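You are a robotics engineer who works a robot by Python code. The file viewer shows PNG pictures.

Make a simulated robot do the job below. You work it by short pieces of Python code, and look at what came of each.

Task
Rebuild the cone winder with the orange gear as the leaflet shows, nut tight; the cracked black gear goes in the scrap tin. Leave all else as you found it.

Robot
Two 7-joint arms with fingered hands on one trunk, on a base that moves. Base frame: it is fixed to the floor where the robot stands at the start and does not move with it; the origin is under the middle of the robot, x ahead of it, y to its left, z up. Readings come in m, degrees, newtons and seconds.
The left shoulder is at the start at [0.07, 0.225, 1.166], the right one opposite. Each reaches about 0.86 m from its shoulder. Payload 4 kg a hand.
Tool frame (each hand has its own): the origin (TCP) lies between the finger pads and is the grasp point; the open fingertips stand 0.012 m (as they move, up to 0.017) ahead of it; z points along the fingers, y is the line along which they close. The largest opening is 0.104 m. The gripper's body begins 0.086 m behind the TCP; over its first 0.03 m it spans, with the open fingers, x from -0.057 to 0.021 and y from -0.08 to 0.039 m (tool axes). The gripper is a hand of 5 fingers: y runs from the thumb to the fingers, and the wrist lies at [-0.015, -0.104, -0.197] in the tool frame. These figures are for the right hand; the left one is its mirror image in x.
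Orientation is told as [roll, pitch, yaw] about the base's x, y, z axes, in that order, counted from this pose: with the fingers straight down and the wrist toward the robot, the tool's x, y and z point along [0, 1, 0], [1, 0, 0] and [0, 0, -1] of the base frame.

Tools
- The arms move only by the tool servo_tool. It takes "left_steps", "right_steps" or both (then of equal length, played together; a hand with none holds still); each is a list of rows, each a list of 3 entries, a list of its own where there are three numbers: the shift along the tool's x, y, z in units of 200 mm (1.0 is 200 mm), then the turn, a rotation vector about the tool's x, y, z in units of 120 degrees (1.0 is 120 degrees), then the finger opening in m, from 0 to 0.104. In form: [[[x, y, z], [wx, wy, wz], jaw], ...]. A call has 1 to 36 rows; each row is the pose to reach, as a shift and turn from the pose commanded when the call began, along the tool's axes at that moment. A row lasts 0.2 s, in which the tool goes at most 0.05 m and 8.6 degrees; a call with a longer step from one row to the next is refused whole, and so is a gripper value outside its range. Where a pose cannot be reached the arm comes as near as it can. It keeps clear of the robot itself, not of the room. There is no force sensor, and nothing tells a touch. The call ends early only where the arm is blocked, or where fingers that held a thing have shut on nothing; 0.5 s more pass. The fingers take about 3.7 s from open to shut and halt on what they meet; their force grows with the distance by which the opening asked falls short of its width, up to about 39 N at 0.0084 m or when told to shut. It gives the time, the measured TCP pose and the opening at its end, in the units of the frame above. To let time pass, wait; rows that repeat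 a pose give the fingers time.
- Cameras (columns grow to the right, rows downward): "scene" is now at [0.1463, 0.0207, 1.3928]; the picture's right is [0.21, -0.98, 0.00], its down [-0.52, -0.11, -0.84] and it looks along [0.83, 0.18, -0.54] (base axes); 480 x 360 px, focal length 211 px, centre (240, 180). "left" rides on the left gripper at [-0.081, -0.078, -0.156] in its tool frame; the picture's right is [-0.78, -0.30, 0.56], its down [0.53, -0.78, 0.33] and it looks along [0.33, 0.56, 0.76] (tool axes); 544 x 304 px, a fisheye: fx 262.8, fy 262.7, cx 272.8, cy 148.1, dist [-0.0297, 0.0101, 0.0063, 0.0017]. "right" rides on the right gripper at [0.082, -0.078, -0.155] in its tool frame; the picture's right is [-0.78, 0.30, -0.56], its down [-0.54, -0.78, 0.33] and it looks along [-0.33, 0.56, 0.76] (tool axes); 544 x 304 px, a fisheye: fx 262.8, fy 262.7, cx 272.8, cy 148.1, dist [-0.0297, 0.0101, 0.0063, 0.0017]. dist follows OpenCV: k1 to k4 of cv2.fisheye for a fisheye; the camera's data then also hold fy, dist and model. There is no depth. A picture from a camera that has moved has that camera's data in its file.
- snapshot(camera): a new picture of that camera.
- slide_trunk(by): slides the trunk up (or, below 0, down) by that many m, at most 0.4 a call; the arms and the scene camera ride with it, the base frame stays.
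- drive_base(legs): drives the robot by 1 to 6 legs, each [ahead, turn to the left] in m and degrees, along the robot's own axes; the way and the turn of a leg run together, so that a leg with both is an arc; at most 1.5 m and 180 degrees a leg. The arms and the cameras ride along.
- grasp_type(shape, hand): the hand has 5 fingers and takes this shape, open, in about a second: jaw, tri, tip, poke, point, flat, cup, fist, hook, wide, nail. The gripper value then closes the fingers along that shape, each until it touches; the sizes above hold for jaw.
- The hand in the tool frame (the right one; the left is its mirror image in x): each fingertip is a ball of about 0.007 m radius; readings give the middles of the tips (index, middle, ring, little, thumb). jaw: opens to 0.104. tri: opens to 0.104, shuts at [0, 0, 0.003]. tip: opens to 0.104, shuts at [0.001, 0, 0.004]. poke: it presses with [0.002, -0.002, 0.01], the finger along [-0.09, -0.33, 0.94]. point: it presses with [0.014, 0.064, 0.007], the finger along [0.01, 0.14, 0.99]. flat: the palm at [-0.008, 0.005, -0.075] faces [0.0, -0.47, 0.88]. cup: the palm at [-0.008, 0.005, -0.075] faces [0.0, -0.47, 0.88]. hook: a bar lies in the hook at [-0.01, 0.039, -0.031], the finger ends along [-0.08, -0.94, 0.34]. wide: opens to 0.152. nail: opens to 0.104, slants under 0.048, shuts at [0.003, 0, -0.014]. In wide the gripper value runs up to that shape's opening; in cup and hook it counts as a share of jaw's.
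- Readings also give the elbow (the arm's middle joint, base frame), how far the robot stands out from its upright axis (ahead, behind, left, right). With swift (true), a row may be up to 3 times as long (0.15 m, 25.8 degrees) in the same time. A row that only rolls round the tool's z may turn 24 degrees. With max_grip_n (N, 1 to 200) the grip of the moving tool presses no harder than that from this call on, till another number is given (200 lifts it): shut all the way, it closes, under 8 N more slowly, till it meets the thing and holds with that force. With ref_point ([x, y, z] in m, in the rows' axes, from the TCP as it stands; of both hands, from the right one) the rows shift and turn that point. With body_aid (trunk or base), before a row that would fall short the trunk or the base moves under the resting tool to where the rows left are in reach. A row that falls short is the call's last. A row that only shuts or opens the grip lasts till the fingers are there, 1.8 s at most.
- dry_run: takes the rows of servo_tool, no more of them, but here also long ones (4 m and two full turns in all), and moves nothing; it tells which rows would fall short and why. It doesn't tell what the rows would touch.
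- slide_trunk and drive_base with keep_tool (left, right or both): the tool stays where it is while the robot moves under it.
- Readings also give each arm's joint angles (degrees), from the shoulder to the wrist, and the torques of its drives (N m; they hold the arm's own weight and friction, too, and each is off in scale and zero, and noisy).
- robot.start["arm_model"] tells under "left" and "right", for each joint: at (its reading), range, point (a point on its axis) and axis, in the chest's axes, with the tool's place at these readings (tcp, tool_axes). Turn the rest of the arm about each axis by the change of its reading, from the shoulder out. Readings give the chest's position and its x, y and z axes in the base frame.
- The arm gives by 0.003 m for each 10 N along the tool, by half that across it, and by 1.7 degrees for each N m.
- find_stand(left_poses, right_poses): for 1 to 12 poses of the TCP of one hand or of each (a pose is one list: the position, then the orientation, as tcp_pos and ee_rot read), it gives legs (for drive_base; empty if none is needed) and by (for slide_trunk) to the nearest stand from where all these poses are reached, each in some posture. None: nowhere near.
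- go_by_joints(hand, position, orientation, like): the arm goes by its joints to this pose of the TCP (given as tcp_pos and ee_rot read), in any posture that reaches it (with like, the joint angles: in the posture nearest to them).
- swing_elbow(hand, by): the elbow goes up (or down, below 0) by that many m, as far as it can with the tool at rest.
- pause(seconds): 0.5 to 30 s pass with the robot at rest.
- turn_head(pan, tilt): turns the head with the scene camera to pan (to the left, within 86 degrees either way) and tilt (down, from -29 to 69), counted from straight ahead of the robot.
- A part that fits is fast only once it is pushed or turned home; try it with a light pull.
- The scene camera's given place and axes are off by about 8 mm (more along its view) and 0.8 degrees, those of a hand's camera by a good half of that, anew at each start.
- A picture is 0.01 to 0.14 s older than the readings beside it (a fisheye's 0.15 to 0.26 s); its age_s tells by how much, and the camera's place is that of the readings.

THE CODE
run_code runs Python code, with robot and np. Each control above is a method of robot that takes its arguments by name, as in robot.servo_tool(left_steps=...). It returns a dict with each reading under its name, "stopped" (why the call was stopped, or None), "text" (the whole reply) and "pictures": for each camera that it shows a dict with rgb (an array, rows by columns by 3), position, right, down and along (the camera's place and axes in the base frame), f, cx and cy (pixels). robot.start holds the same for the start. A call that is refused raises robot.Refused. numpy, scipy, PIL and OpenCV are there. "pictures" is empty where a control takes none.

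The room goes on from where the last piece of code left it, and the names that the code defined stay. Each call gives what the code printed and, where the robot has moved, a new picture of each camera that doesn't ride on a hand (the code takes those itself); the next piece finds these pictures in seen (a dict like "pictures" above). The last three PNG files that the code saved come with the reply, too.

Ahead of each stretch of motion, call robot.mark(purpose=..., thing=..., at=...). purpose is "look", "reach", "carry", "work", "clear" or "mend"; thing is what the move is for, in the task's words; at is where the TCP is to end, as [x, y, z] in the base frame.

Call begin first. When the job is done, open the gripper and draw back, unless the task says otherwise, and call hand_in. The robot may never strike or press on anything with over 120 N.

Request:
begin()

```text
The code runs in /workdir/runs/start0.
clock: 0.0
left_tcp_pos: [0.338, 0.3848, 1.0404]
left_ee_rot: [0.1, 0.0, 0.0]
left_width: 0.1037
left_shape: jaw
left_fingertips: [[-0.0056, 0.058, 0.0032], [0.0105, 0.0589, 0.0036], [0.0279, 0.0603, -0.0002], [0.0432, 0.0562, -0.019], [-0.0004, -0.0588, 0.0023]]
left_joint angles: [-6.6, 57.9, 47.6, 141.4, 74.9, -107.1, 25.9]
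left_joint torques: [4.18, 11.16, 4.31, 0.43, -0.46, 0.77, 0.04]
left_elbow: [0.0651, 0.5128, 1.002]
right_tcp_pos: [0.4783, -0.016, 1.0415]
right_ee_rot: [0.0, 0.1, 0.0]
right_width: 0.1037
right_shape: jaw
right_fingertips: [[0.0054, 0.0581, 0.0028], [-0.0109, 0.0586, 0.0037], [-0.0279, 0.0588, -0.0004], [-0.0427, 0.0569, -0.0186], [0.0008, -0.0591, 0.0018]]
right_joint angles: [89.6, 22.7, -75.7, 117.1, -121.8, 103.2, -93.8]
right_joint torques: [21.82, -0.73, 4.04, -1.55, -1.37, 0.11, 0.05]
right_elbow: [0.3806, -0.3346, 1.1693]
trunk travel left (down, up): [-0.661, 0.279]
robot x, y, heading: [0.0004, -0.0004, 0.1]
stands out: [0.556, 0.27, 0.589, 0.4]
chest position: [-0.0004, 0.0005, 1.1654]
chest axes: [[1.0, 0.0, -0.0001], [0.0, 1.0, -0.0001], [0.0001, 0.0001, 1.0]]
head pan, tilt: [12.1, 32.5]
at 0 s; pictures: scene
```

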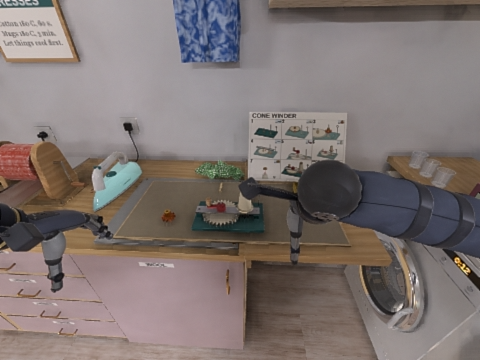

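```python
from PIL import Image
import cv2
print(robot.start.keys())
print(robot.start['arm_model'])
def save(p,name,crop=None,s=3):
    im=Image.fromarray(p['rgb'] if isinstance(p,dict) else p)
    if crop: im=im.crop(crop)
    im=im.resize((int(im.width*s),int(im.height*s)),Image.BICUBIC)
    im.save(name)
p=robot.start['pictures']['scene']
print({k:v for k,v in p.items() if k!='rgb'})
save(p,'a.png',(130,100,370,270),5)
for c in ['left','right']:
    r=robot.snapshot(camera=c)
    save(r['pictures'][c],c+'.png',None,2)
    print({k:v for k,v in r['pictures'][c].items() if k!='rgb'})
```

```text
dict_keys(['stopped', 'text', 'clock', 'left_tcp_pos', 'left_ee_rot', 'left_width', 'left_shape', 'left_fingertips', 'left_joint angles', 'left_joint torques', 'left_elbow', 'right_tcp_pos', 'right_ee_rot', 'right_width', 'right_shape', 'right_fingertips', 'right_joint angles', 'right_joint torques', 'right_elbow', 'trunk travel left (down, up)', 'robot x, y, heading', 'stands out', 'chest position', 'chest axes', 'head pan, tilt', 'pictures', 'arm_model'])
{'left': {'at': [-6.6, 57.92, 47.64, 141.43, 74.93, -107.08, 25.91], 'range': [[-66.0, 170.0], [-23.0, 147.0], [-147.0, 147.0], [2.0, 144.0], [-164.0, 164.0], [-115.0, 115.0], [-172.0, 172.0]], 'point': [[0.0698, 0.1548, 0.0001], [0.0698, 0.2248, 0.0001], [0.0638, 0.3087, -0.0521], [0.0645, 0.5123, -0.1631], [0.1259, 0.4876, -0.0865], [0.2334, 0.3995, 0.072], [0.2665, 0.3995, 0.0281]], 'axis': [[0.0, -1.0, -0.0001], [0.9934, 0.0, -0.1147], [0.0609, -0.8474, 0.5275], [0.6686, -0.3577, -0.6519], [-0.5097, 0.4178, -0.7521], [-0.349, -0.8994, -0.2632], [-0.602, -0.0001, 0.7985]], 'slides': [False, False, False, False, False, False, False], 'tcp': [0.3379, 0.3845, -0.1252], 'tool_axes': [[0.0001, 1.0, 0.0002], [1.0, -0.0001, 0.0002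], [0.0002, 0.0002, -1.0]]}, 'right': {'at': [89.62, 22.69, -75.69, 117.1, -121.76, 103.18, -93.8], 'range': [[-66.0, 170.0], [-23.0, 147.0], [-147.0, 147.0], [2.0, 144.0], [-164.0, 164.0], [-115.0, 115.0], [-172.0, 172.0]], 'point': [[0.0698, -0.1552, 0.0001], [0.0698, -0.2252, 0.0], [0.1612, -0.2634, -0.0006], [0.3818, -0.3346, 0.003], [0.3931, -0.2369, 0.027], [0.375, -0.0321, 0.0735], [0.4081, -0.0321, 0.0296]], 'axis': [[0.0, -1.0, -0.0001], [-0.0064, 0.0001, -1.0], [0.9226, -0.3858, -0.006], [-0.0891, -0.2282, 0.9695], [-0.086, 0.9715, 0.2208], [-0.7968, 0.0659, -0.6006], [0.6019, 0.0001, -0.7986]], 'slides': [False, False, False, False, False, False, False], 'tcp': [0.4794, -0.0171, -0.1237], 'tool_axes': [[-0.0003, 1.0, -0.0001], [1.0, 0.0003, 0.0001], [0.0001, -0.0001, -1.0]]}}
{'position': array([0.1463, 0.0207, 1.3928]), 'right': array([ 2.089e-01, -9.779e-01,  1.000e-04]), 'down': array([-0.5249, -0.1122, -0.8438]), 'along': array([ 0.8252,  0.1762, -0.5367]), 'f': 210.7, 'cx': 240.0, 'cy': 180.0, 'age_s': 0.042}
{'position': array([0.26  , 0.3042, 1.1959]), 'right': array([-0.2948, -0.7766, -0.5568]), 'down': array([-0.7779,  0.5334, -0.3321]), 'along': array([ 0.5549,  0.3353, -0.7614]), 'f': 262.8, 'cx': 272.8, 'cy': 148.1, 'fy': 262.7, 'dist': array([-0.0297,  0.0101,  0.0063,  0.0017]), 'model': 'fisheye', 'age_s': 0.167}
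{'position': array([0.4025, 0.0641, 1.1959]), 'right': array([ 0.2969, -0.7763,  0.556 ]), 'down': array([-0.7771, -0.5348, -0.3318]), 'along': array([ 0.5549, -0.3336, -0.7621]), 'f': 262.8, 'cx': 272.8, 'cy': 148.1, 'fy': 262.7, 'dist': array([-0.0297,  0.0101,  0.0063,  0.0017]), 'model': 'fisheye', 'age_s': 0.194}
at 0 s; pictures: a.png, left.png, right.png
```

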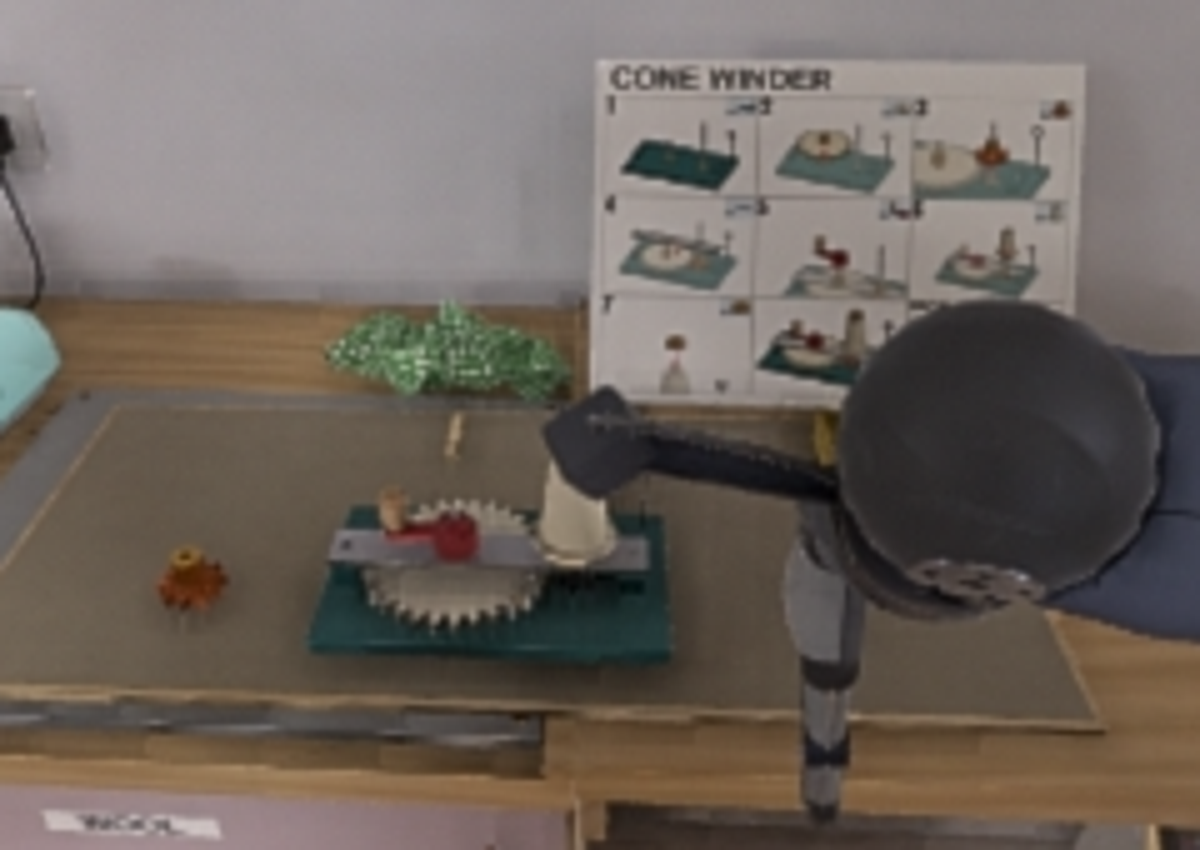

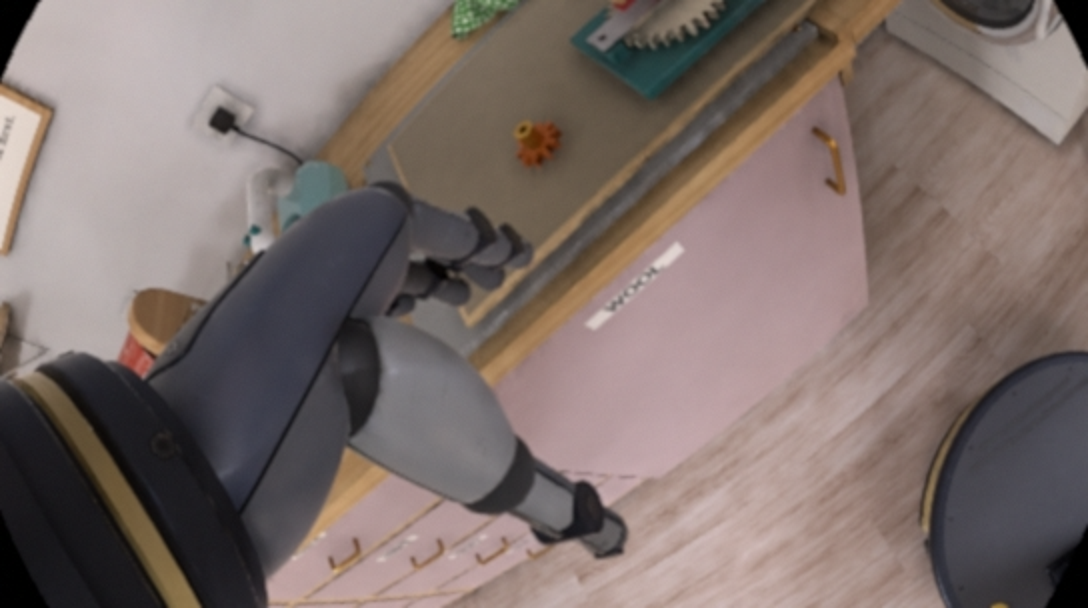

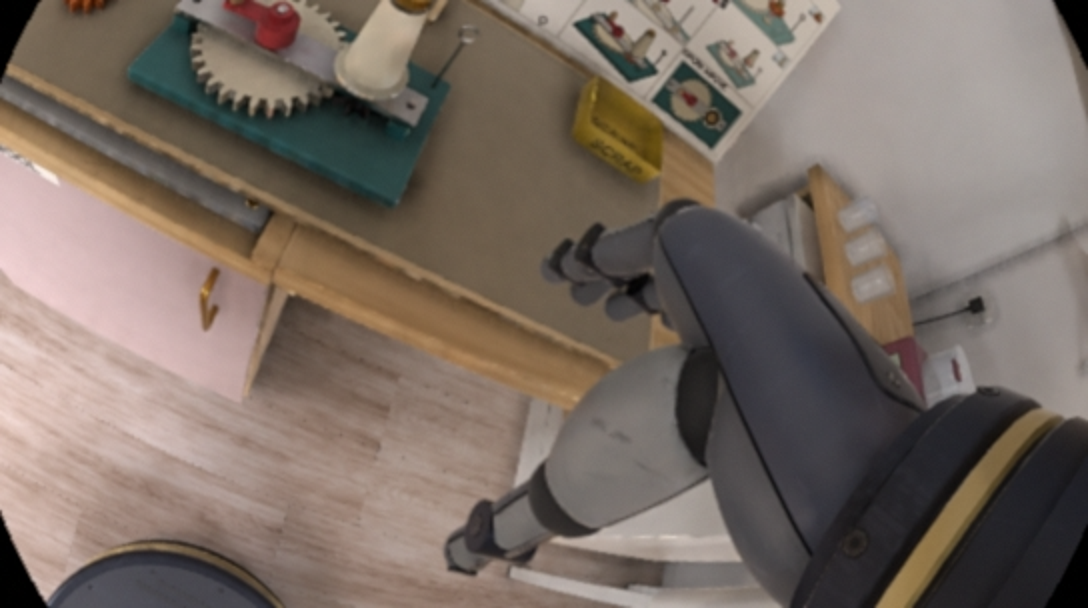

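```python
from scipy.spatial.transform import Rotation as Rot
np.set_printoptions(precision=4,suppress=True)
def ray(p,u,v):
    if p.get('model')=='fisheye':
        K=np.array([[p['f'],0,p['cx']],[0,p['fy'],p['cy']],[0,0,1]])
        x,y=cv2.fisheye.undistortPoints(np.array([[[u,v]]],float),K,np.array(p['dist'],float))[0,0]
    else:
        x=(u-p['cx'])/p['f'];y=(v-p['cy'])/p['f']
    d=x*np.array(p['right'])+y*np.array(p['down'])+np.array(p['along'])
    return np.array(p['position']),d/np.linalg.norm(d)
def proj(p,X):
    X=np.atleast_2d(np.array(X,float))-np.array(p['position'])
    c=np.stack([X@p['right'],X@p['down'],X@p['along']],1)
    if p.get('model')=='fisheye':
        r=np.hypot(c[:,0],c[:,1])+1e-12;th=np.arctan2(r,c[:,2]);k=p['dist']
        td=th*(1+k[0]*th**2+k[1]*th**4+k[2]*th**6+k[3]*th**8)
        return np.stack([p['cx']+p['f']*td*c[:,0]/r,p['cy']+p['fy']*td*c[:,1]/r],1)
    return np.stack([p['cx']+p['f']*c[:,0]/c[:,2],p['cy']+p['f']*c[:,1]/c[:,2]],1)
def onz(p,u,v,z):
    o,d=ray(p,u,v);return o+d*(z-o[2])/d[2]
def tri(*obs):
    A=np.zeros((3,3));b=np.zeros(3);rs=[]
    for p,u,v in obs:
        o,d=ray(p,u,v);M=np.eye(3)-np.outer(d,d);A+=M;b+=M@o;rs.append((o,M))
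    X=np.linalg.solve(A,b)
    return X,[round(float(np.linalg.norm(M@(X-o))),4) for o,M in rs]
def snap(c,n=1):
    ps=[robot.snapshot(camera=c)['pictures'][c] for i in range(n)]
    p=dict(ps[-1])
    p['rgb']=np.mean([q['rgb'].astype(float) for q in ps],0).round().astype(np.uint8)
    return p
from PIL import ImageDraw
def zoom(p,name,crop,s=6,grid=10,pts=None):
    x0,y0,x1,y1=crop
    im=Image.fromarray(p['rgb']).crop(crop).resize(((x1-x0)*s,(y1-y0)*s),Image.LANCZOS)
    d=ImageDraw.Draw(im)
    if grid:
        for x in range(-(-x0//grid)*grid,x1,grid):
            X=(x-x0+.5)*s;d.line([(X,0),(X,6)],fill='yellow');d.text((X-8,8),str(x),fill='yellow')
        for y in range(-(-y0//grid)*grid,y1,grid):
            Y=(y-y0+.5)*s;d.line([(0,Y),(6,Y)],fill='yellow');d.text((8,Y-5),str(y),fill='yellow')
    if pts is not None:
        for u,v in proj(p,pts):
            X=(u-x0+.5)*s;Y=(v-y0+.5)*s;d.ellipse([X-1.5,Y-1.5,X+1.5,Y+1.5],fill=(0,255,255))
    im.save(name)
S0=snap('scene',6);L0=snap('left',4);R0=snap('right',4)
zoom(S0,'a.png',(150,170,280,250),9)
zoom(R0,'b.png',(20,0,260,120),5)
zoom(L0,'c.png',(230,0,400,100),7)
```

```text
at 0 s; pictures: a.png, b.png, c.png
```

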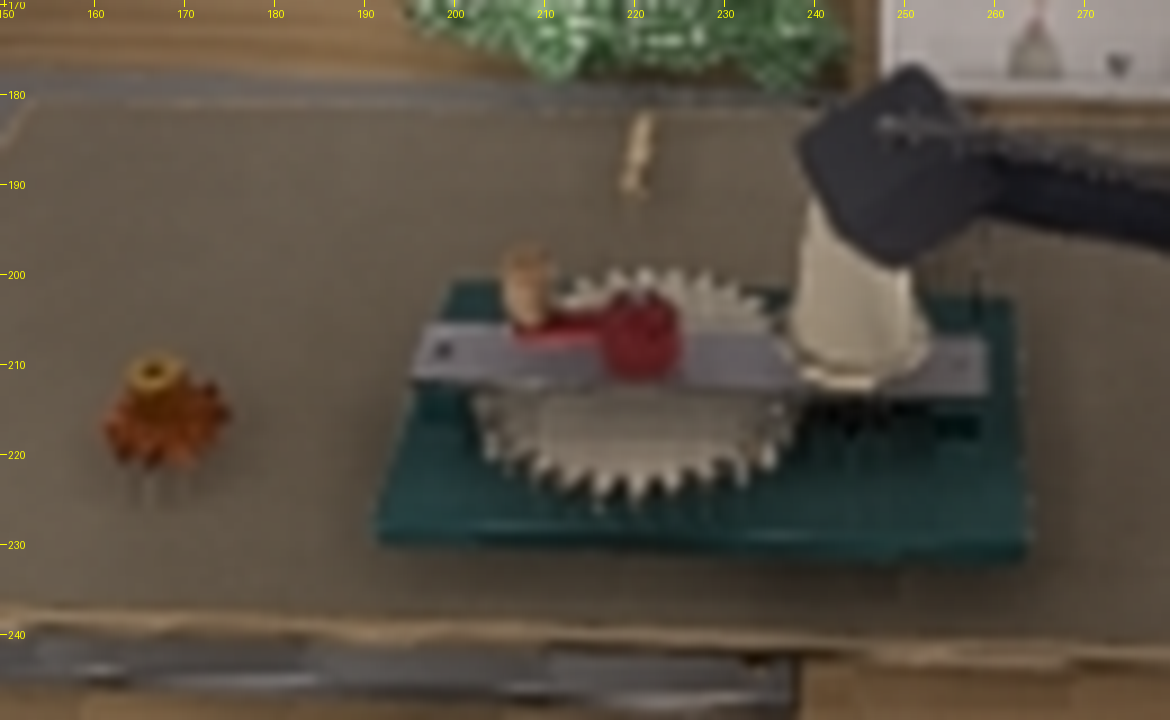

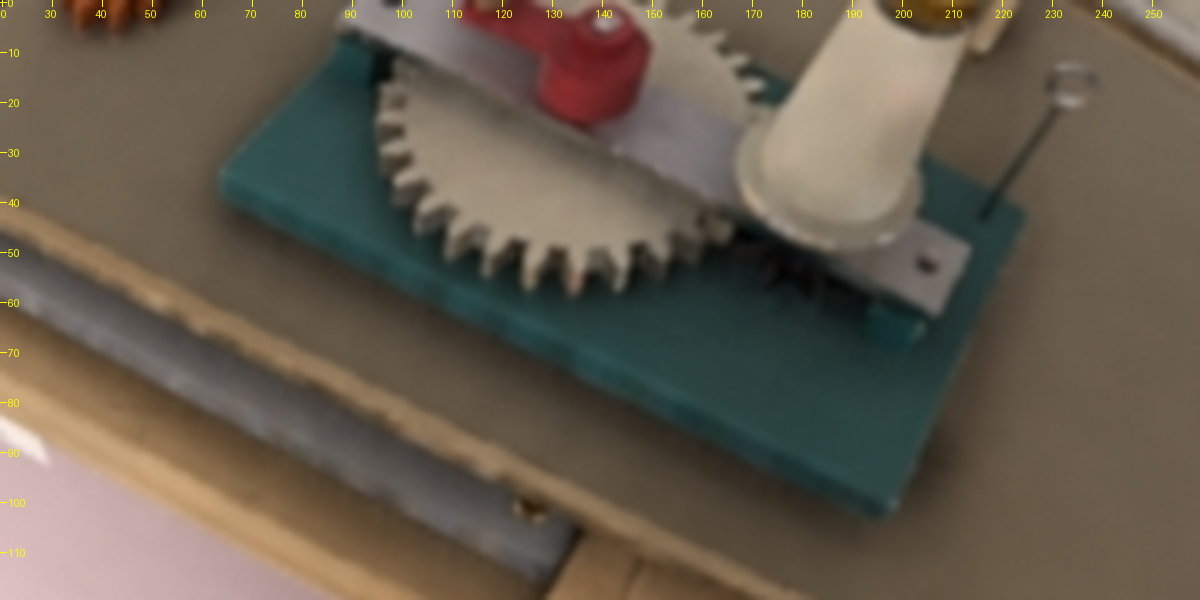

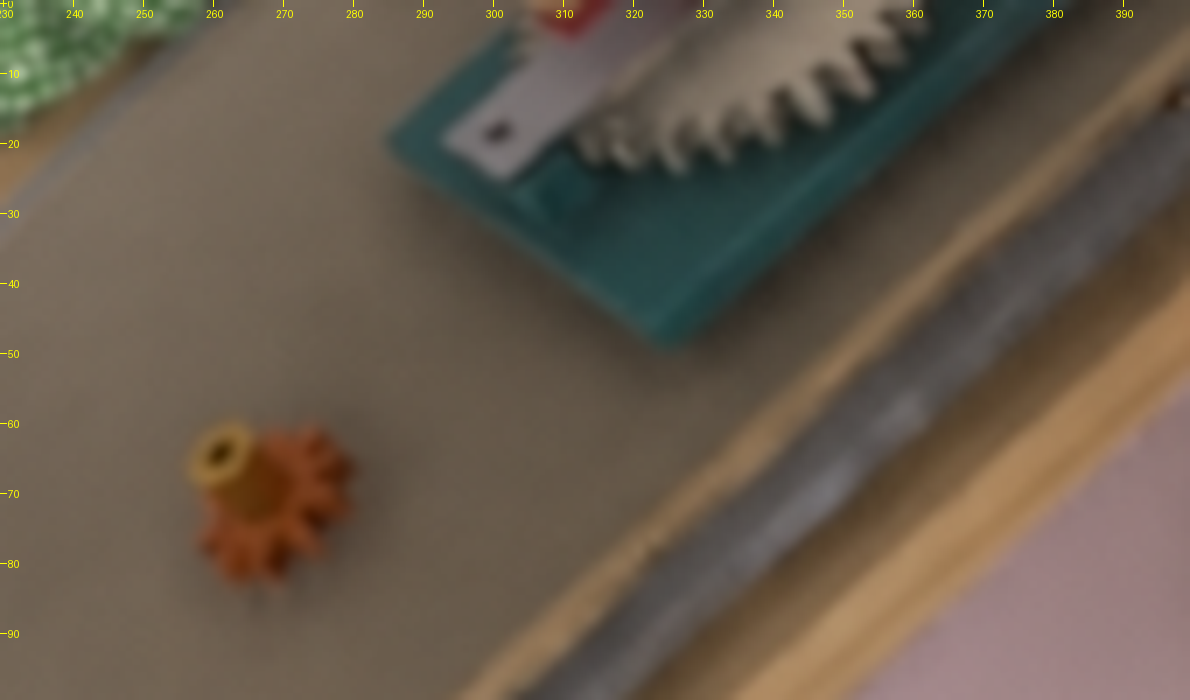

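```python
print('orange top',tri((S0,166.6,210.7),(L0,261,64.3)))
print('left hole',tri((S0,198.8,208.3),(L0,300.6,18.4),(R0,98,0)))
print('right hole',tri((S0,256.2,210),(R0,204.8,52.3)))
print('FL corner top',tri((S0,191.3,227.3),(L0,323,46),(R0,63.5,35.5)))
print('FR corner top',tri((S0,264,229.5),(R0,198.5,100)))
print('BR corner top',tri((S0,262,202.7),(R0,224.5,41.5)))
print('BL corner top',tri((S0,199.5,201),(L0,284.5,19)))
zoom(S0,'a.png',(240,105,355,190),10)
zoom(R0,'b.png',(240,0,430,100),6)
```

```text
orange top (array([0.6546, 0.3971, 0.8971]), [0.0003, 0.0003])
left hole (array([0.6509, 0.2802, 0.9255]), [0.0099, 0.0055, 0.0092])
right hole (array([0.5482, 0.0735, 1.0485]), [0.0082, 0.0082])
FL corner top (array([0.5807, 0.2804, 0.9052]), [0.01, 0.0057, 0.0085])
FR corner top (array([0.5831, 0.0537, 0.947 ]), [0.01, 0.01])
BR corner top (array([0.5863, 0.0657, 1.0398]), [0.0107, 0.0107])
BL corner top (array([0.7436, 0.3086, 0.888 ]), [0.001, 0.001])
at 0 s; pictures: a.png, b.png
```

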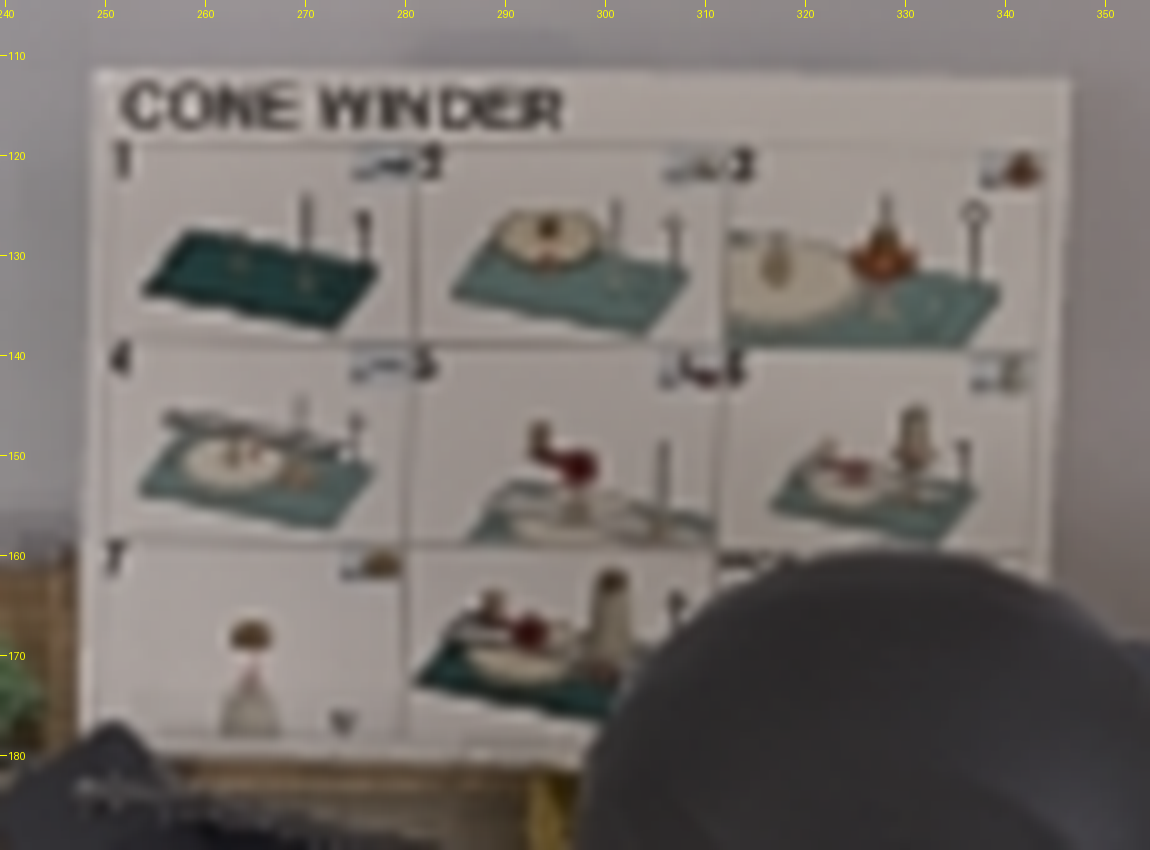

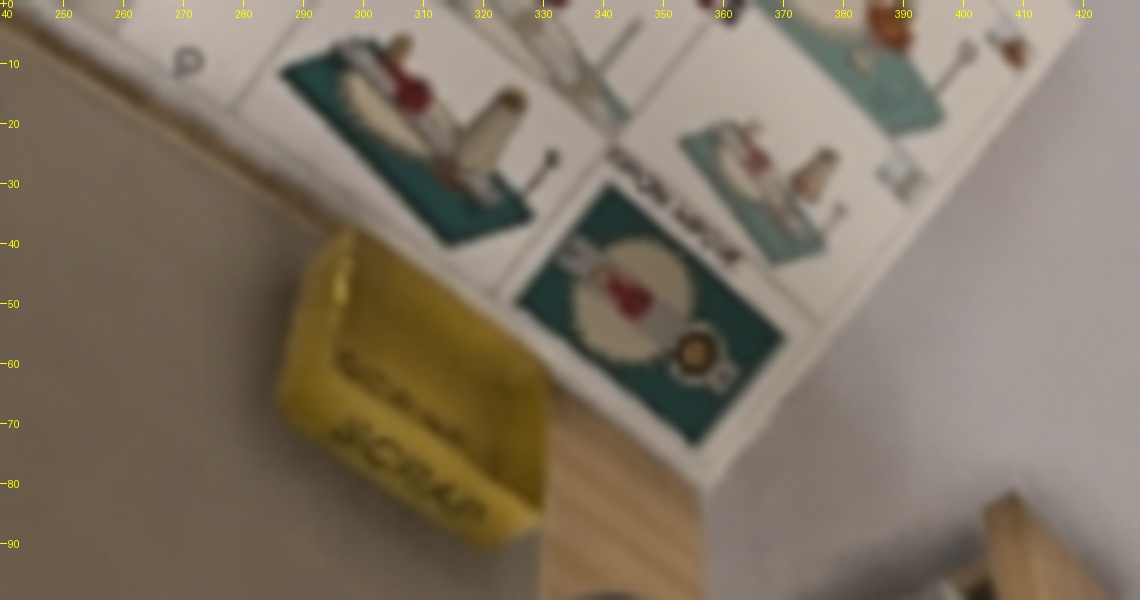

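```python
for n,(u,v) in dict(edgeL=(130,254.5),edgeM=(245,258),edgeR=(388,263),matFR=(350,246),matFL=(112,237),matBL=(153,181),leafBL=(248,181),org=(168,218),tin=(294,190)).items():
    print(n,onz(S0,u,v,0.865))
for n,(u,v) in dict(FL=(191.3,227.3),FR=(264,229.5),BR=(262,202.7),BL=(199.5,201)).items():
    print(n,onz(S0,u,v,0.88))
for n,(u,v) in dict(FL=(63.5,35.5),FR=(198.5,100),BR=(224.5,41.5)).items():
    print(n,onz(R0,u,v,0.88))
for n,(u,v) in dict(FL=(323,46),BL=(284.5,19)).items():
    print(n,onz(L0,u,v,0.88))
print('tin',onz(R0,286,68,.865),onz(R0,321,91,.865))
print(tri((L0,323,46),(R0,63.5,35.5)),tri((L0,300.6,18.4),(R0,98,0)))
R00=np.array([[0,1,0],[1,0,0],[0,0,-1.]])
def rpy2R(r): return Rot.from_euler('xyz',r,degrees=True).as_matrix()@R00
def R2rpy(R): return Rot.from_matrix(R@R00.T).as_euler('xyz',degrees=True)
st=robot.start
pts=[]
for h in ['left','right']:
    T=np.array(st[h+'_tcp_pos'])+np.array(st[h+'_fingertips'])@rpy2R(st[h+'_ee_rot']).T
    pts.append(T)
zoom(S0,'a.png',(0,150,400,320),3,20,np.vstack(pts))
zoom(L0,'b.png',(180,80,340,300),4,20,pts[0])
zoom(R0,'c.png',(200,80,360,300),4,20,pts[1])
```

```text
edgeL [0.4816 0.4297 0.865 ]
edgeM [0.5416 0.09   0.865 ]
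edgeR [ 0.611  -0.3163  0.865 ]
matFR [ 0.6536 -0.2228  0.865 ]
matFL [0.5301 0.5312 0.865 ]
matBL [0.8651 0.5863 0.865 ]
leafBL [0.9571 0.1559 0.865 ]
org [0.6513 0.3962 0.865 ]
tin [ 0.9277 -0.0523  0.865 ]
FL [0.6117 0.287  0.88  ]
FR [0.6526 0.0475 0.88  ]
BR [0.7922 0.0714 0.88  ]
BL [0.7515 0.3123 0.88  ]
FL [0.5859 0.2988 0.88  ]
FR [0.628  0.0632 0.88  ]
BR [0.7658 0.0877 0.88  ]
FL [0.6111 0.2842 0.88  ]
BL [0.7579 0.3091 0.88  ]
tin [ 0.8322 -0.0439  0.865 ] [ 0.8483 -0.1406  0.865 ]
(array([0.5759, 0.2841, 0.9058]), [0.0048, 0.0048]) (array([0.6446, 0.2833, 0.927 ]), [0.0054, 0.0054])
at 0 s; pictures: a.png, b.png, c.png
```

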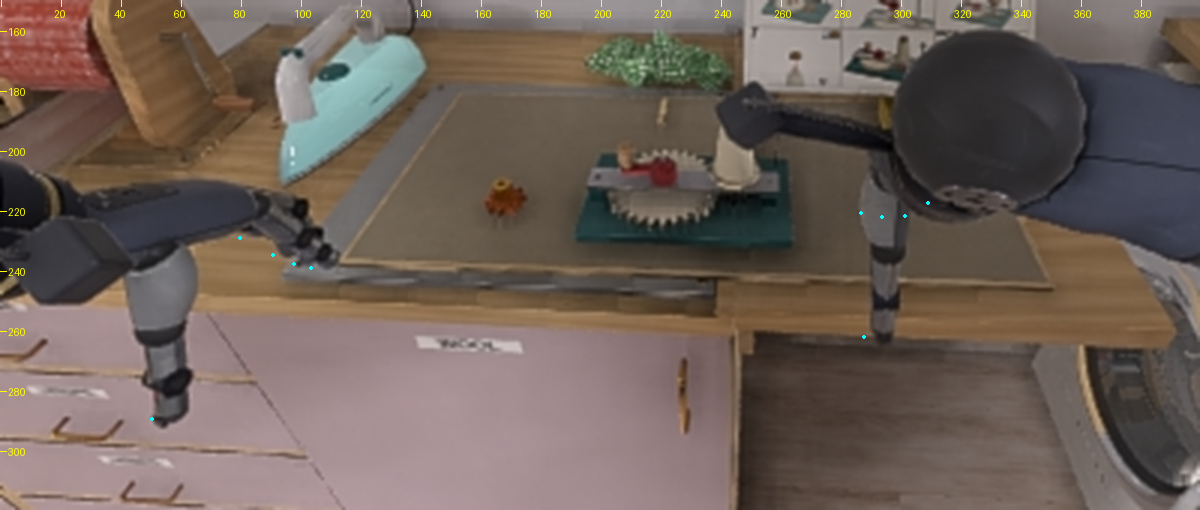

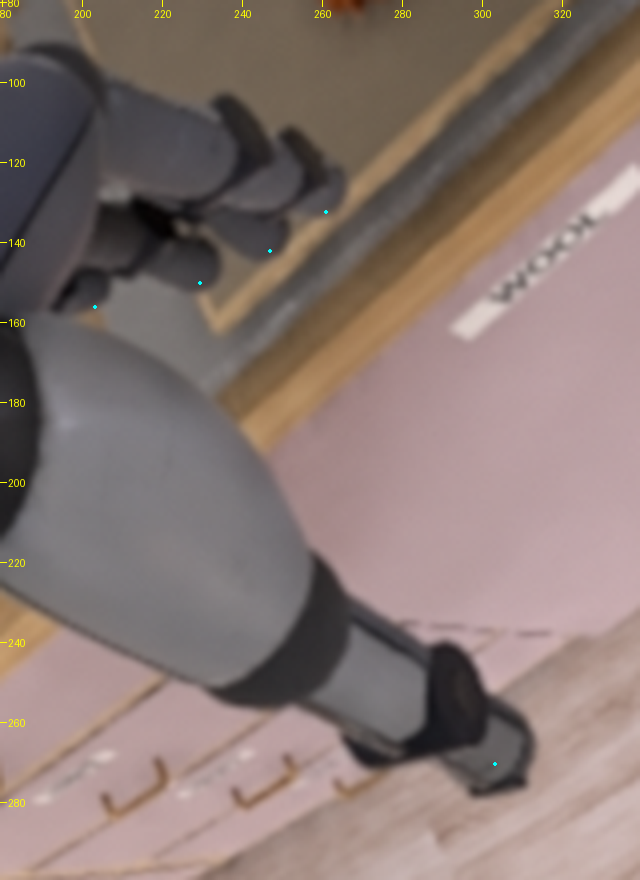

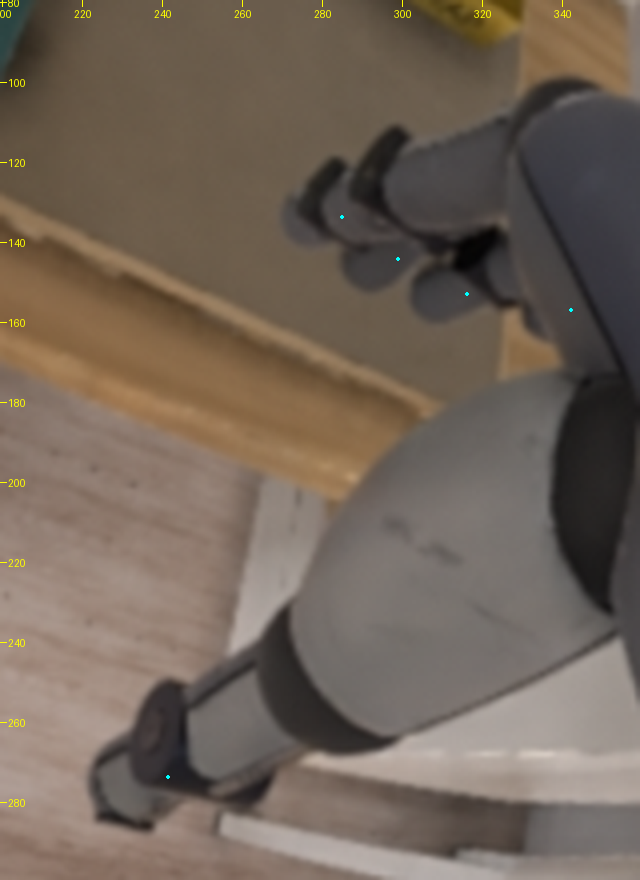

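```python
from scipy.optimize import least_squares
AM=robot.start['arm_model']
def fk(h,q,full=False):
    m=AM[h];R=np.eye(3);t=np.zeros(3);P=[];A=[]
    for i in range(7):
        a=np.array(m['axis'][i]);a=a/np.linalg.norm(a);p=np.array(m['point'][i])
        P.append(R@p+t);A.append(R@a)
        Ri=cv2.Rodrigues(a*np.radians(q[i]-m['at'][i]))[0]
        t=t+R@(p-Ri@p);R=R@Ri
    X=R@np.array(m['tcp'])+t;RR=R@np.array(m['tool_axes']).T
    return (X,RR,np.array(P),np.array(A)) if full else (X,RR)
def ik(h,X,R,q0,it=60):
    rg=np.array(AM[h]['range']);q=np.array(q0,float);lo=rg[:,0]+3;hi=rg[:,1]-3
    for k in range(it):
        x,r,P,A=fk(h,q,True)
        e=np.r_[X-x,0.3*cv2.Rodrigues(R@r.T)[0].ravel()]
        if np.linalg.norm(e)<2e-4: break
        J=np.vstack([np.cross(A,x-P).T,0.3*A.T])
        w=np.ones(7)
        for _ in range(3):
            Jw=J*w;dq=w*(Jw.T@np.linalg.solve(Jw@Jw.T+1e-4*np.eye(6),e))
            bad=((q<=lo)&(dq<0))|((q>=hi)&(dq>0))
            if not bad.any(): break
            w[bad]=0
        dq=np.degrees(dq);dq*=min(1,15/(np.abs(dq).max()+1e-9))
        q=np.clip(q+dq,lo,hi)
    return q,np.linalg.norm(e)
def yawrange(h,X):
    q0,e=ik(h,X,rpy2R([0,0,30 if h=='right' else -30]),AM[h]['at'],200)
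    if e>1e-3: return None
    out=[]
    for sg in (-1,1):
        q=q0.copy();y=30 if h=='right' else -30
        while abs(y)<260:
            q2,e=ik(h,X,rpy2R([0,0,y+sg*10]),q)
            if e>1e-3: break
            q=q2;y+=sg*10
        out.append(y)
    return out
for dz in (0,0.1,0.2):
  for x in (0.45,0.55,0.65):
    print(dz,x,[(y,yawrange('right',np.array([x,y,1.02-1.165-dz])),yawrange('right',np.array([x,y,0.9-1.165-dz]))) for y in (0,-0.1,-0.2)])
```

```text
0 0.45 [(0, [-260, 60], [-260, 70]), (-0.1, [-260, 50], [-260, 60]), (-0.2, [-260, 40], [-260, 50])]
0 0.55 [(0, [-120, 50], [-140, 50]), (-0.1, [-260, 40], [-260, 50]), (-0.2, [-260, 30], [-260, 40])]
0 0.65 [(0, [-70, 40], [-70, 40]), (-0.1, [-100, 30], [-100, 40]), (-0.2, [-120, 30], [-120, 30])]
0.1 0.45 [(0, [-260, 70], [-260, 70]), (-0.1, [-260, 60], [-260, 70]), (-0.2, [-260, 50], [-260, 50])]
0.1 0.55 [(0, [-140, 50], [-120, 60]), (-0.1, [-260, 50], [-260, 50]), (-0.2, [-260, 40], [-260, 40])]
0.1 0.65 [(0, [-70, 40], [-60, 40]), (-0.1, [-100, 30], [-90, 40]), (-0.2, [-120, 30], [-110, 30])]
0.2 0.45 [(0, [-260, 70], None), (-0.1, [-260, 60], [30, 70]), (-0.2, [-260, 50], [20, 60])]
0.2 0.55 [(0, [-120, 60], [-90, 60]), (-0.1, [-260, 50], [-130, 50]), (-0.2, [-260, 40], [-170, 50])]
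0.2 0.65 [(0, [-70, 40], [-50, 40]), (-0.1, [-90, 40], [-70, 30]), (-0.2, [-110, 30], None)]
at 0 s; pictures: none, as the robot has not moved
```

```python
LOG=[]   # pictures with the readings beside them
def shot(c,n=3):
    rs=[robot.snapshot(camera=c) for i in range(n)]
    p=dict(rs[-1]['pictures'][c])
    p['rgb']=np.mean([r['pictures'][c]['rgb'].astype(float) for r in rs],0).round().astype(np.uint8)
    p['cam']=c;p['rd']={k:v for k,v in rs[-1].items() if k not in('pictures','text')}
    p['id']=len(LOG);LOG.append(p)
    return p
def show(r,hs=('left','right')):
    print('stopped:',r['stopped'],'clock',r['clock'])
    for h in hs: print(h,r[h+'_tcp_pos'],r[h+'_ee_rot'],r[h+'_width'],r[h+'_joint angles'])
robot.mark(purpose='reach',thing='cone winder',at=[0.63,0.15,1.16])
r=robot.slide_trunk(by=0.12);show(r)
for c in ['scene','left','right']: shot(c)
print(LOG[-1]['rd'])
save(LOG[-1],'a.png',None,2)
r=robot.drive_base(legs=[[0,15],[0.17,0]]);show(r);print(r['robot x, y, heading'])
for c in ['scene','left','right']: shot(c)
save(LOG[-2],'b.png',None,2);save(LOG[-1],'c.png',None,2)
```

```text
stopped: None clock 2.0
left [0.3383, 0.3848, 1.1599] [0.1, 0.0, 0.0] 0.1037 [-6.7, 57.8, 47.7, 141.5, 74.8, -107.0, 25.8]
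right [0.4796, -0.0169, 1.1618] [0.0, 0.1, 0.0] 0.1037 [89.6, 22.7, -75.8, 117.0, -121.8, 103.1, -93.8]
{'stopped': None, 'taken': ''}
stopped: None clock 4.5
left [0.3876, 0.503, 1.1604] [0.1, -0.2, 15.1] 0.1037 [-6.7, 57.8, 47.7, 141.5, 74.8, -107.1, 25.8]
right [0.6295, 0.1529, 1.1644] [0.0, -0.2, 15.1] 0.1037 [89.6, 22.7, -75.7, 117.1, -121.7, 103.2, -93.8]
[0.1657, 0.044, 15.0]
at 5 s; pictures: scene, a.png, b.png, c.png
```

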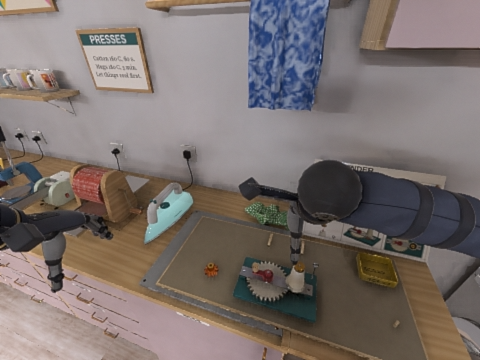

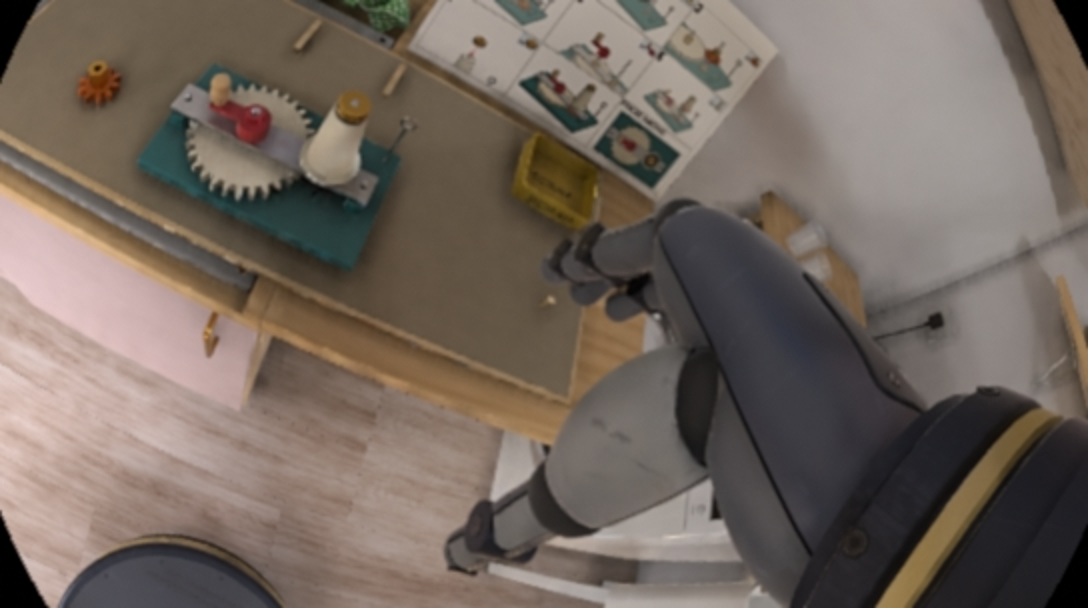

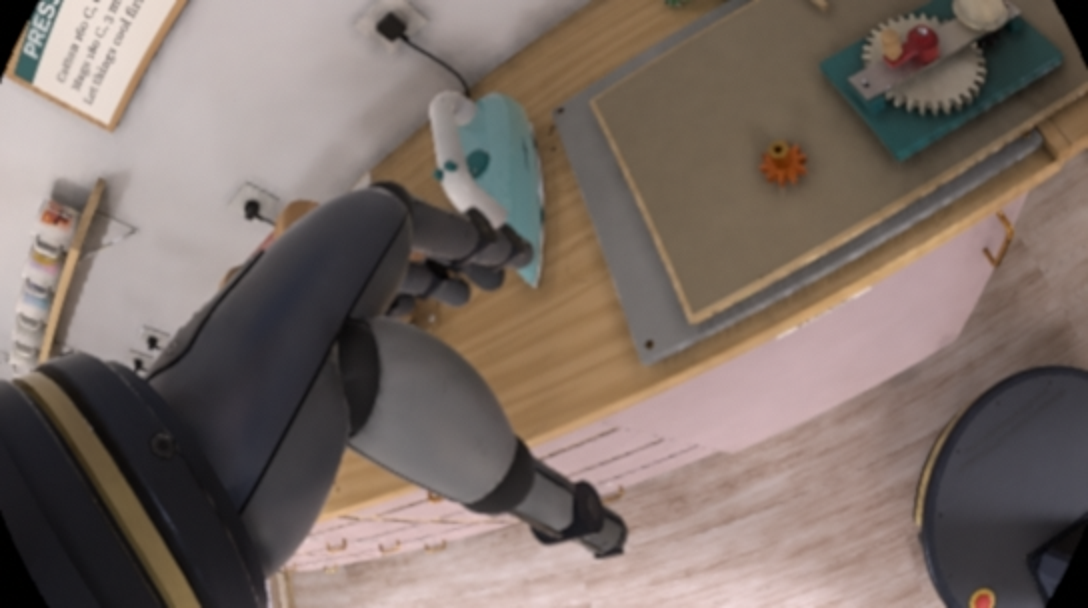

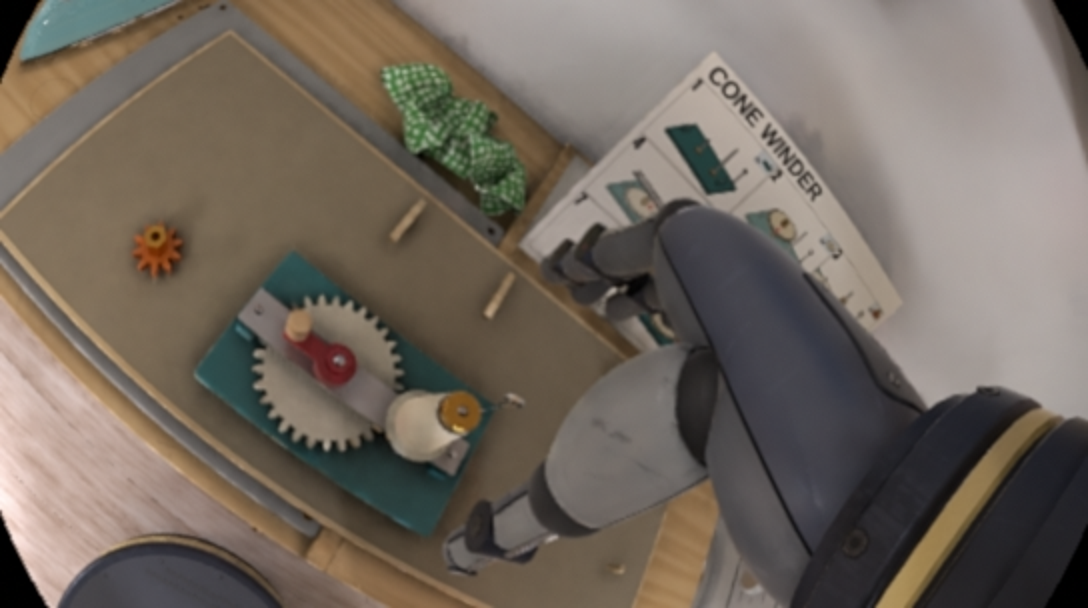

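```python
LAST=r
for p,c in ((S0,'scene'),(L0,'left'),(R0,'right')):
    p['cam']=c;p['id']=len(LOG);LOG.append(p)
for p in LOG: print(p['id'],p['cam'],p['position'],p['along'])
zoom(LOG[5],'a.png',(90,118,270,275),7)
zoom(LOG[2],'b.png',(30,20,220,140),7)
zoom(LOG[4],'c.png',(370,0,540,100),7)
```

```text
0 scene [0.1465 0.0207 1.5131] [ 0.8251  0.1762 -0.5369]
1 left [0.2592 0.3035 1.3155] [ 0.5558  0.3329 -0.7618]
2 right [0.4036 0.0658 1.3158] [ 0.5552 -0.3329 -0.7622]
3 scene [0.297  0.1015 1.5136] [ 0.7523  0.3858 -0.5341]
4 left [0.3331 0.4059 1.3165] [ 0.452   0.4672 -0.7599]
5 right [0.5329 0.2107 1.318 ] [ 0.626  -0.1778 -0.7593]
6 scene [0.1463 0.0207 1.3928] [ 0.8252  0.1762 -0.5367]
7 left [0.26   0.3042 1.1959] [ 0.5549  0.3353 -0.7614]
8 right [0.4025 0.0641 1.1959] [ 0.5549 -0.3336 -0.7621]
at 5 s; pictures: a.png, b.png, c.png
```

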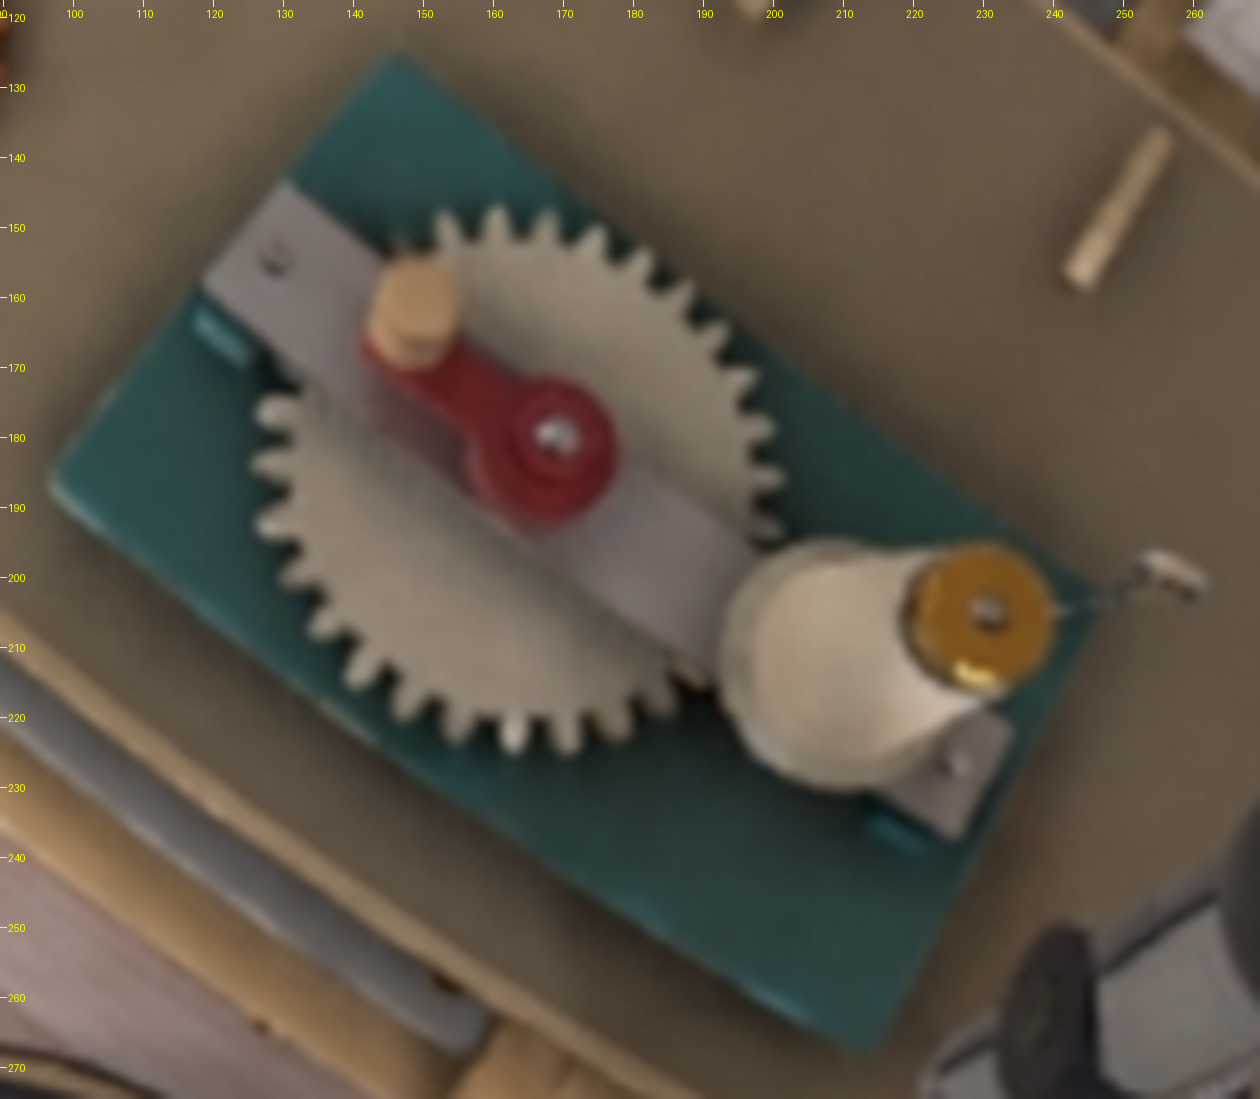

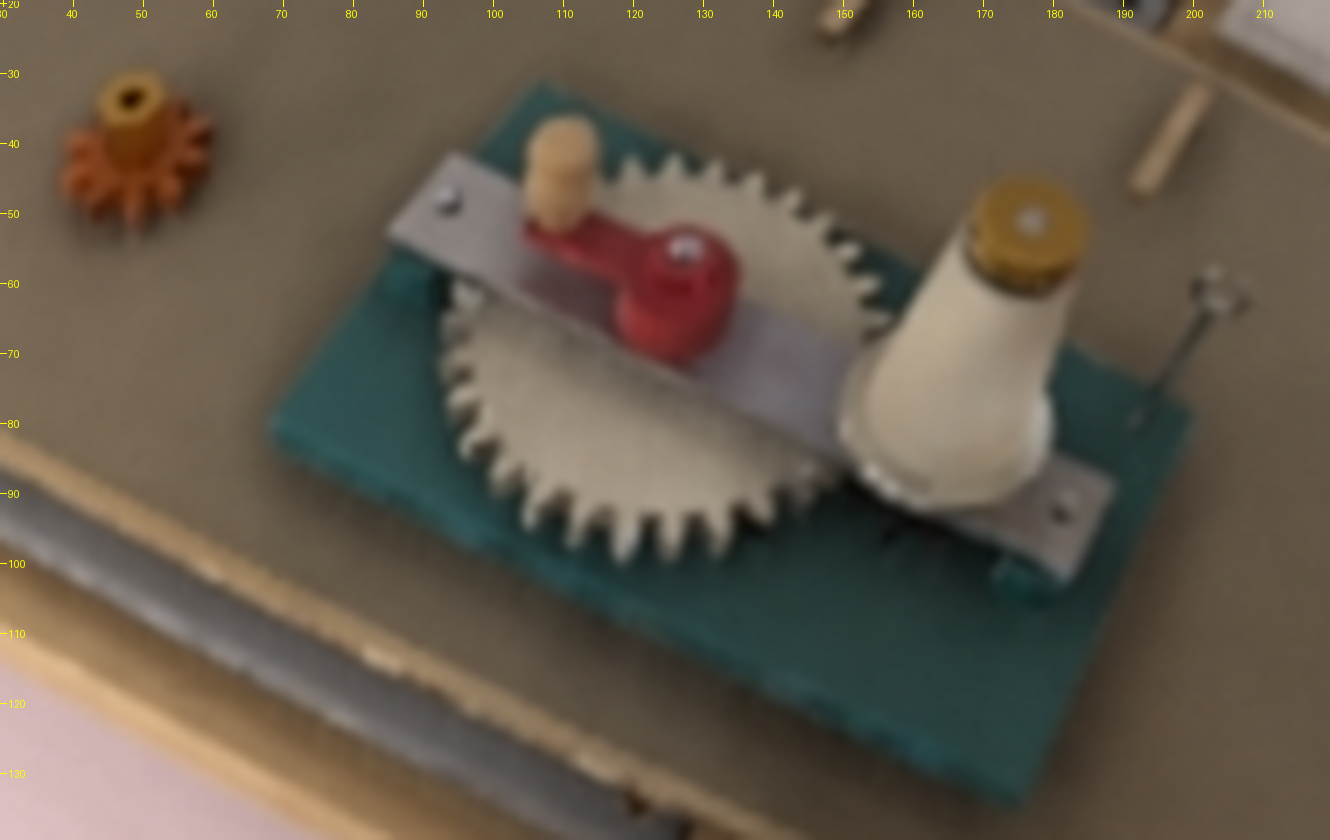

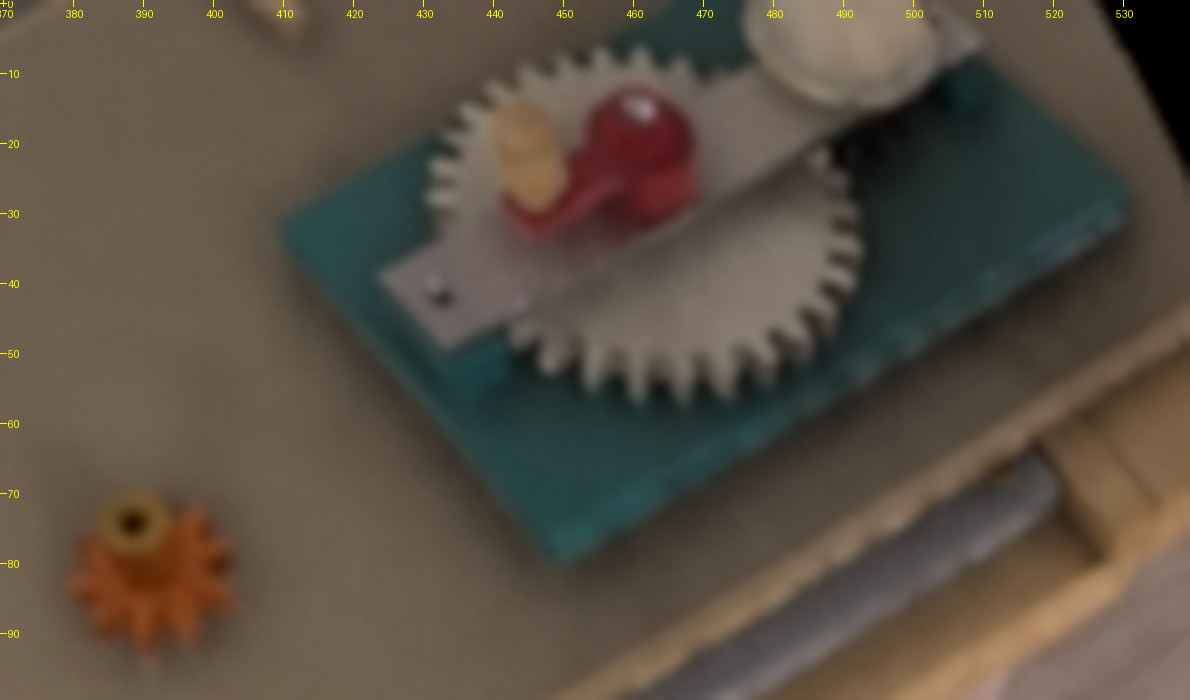

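```python
robot.mark(purpose='look',thing='cone winder',at=[0.63,0.15,1.16])
r=robot.turn_head(pan=-5,tilt=52);LAST=r
p=shot('scene',5);print(p['id'],p['position'],p['along'])
zoom(p,'a.png',(100,90,400,270),5)
zoom(LOG[5],'b.png',(0,0,290,170),5)
zoom(LOG[4],'c.png',(260,0,544,190),5)
```

```text
9 [0.294  0.0721 1.4821] [ 0.6056  0.1072 -0.7885]
at 6 s; pictures: scene, a.png, b.png, c.png
```

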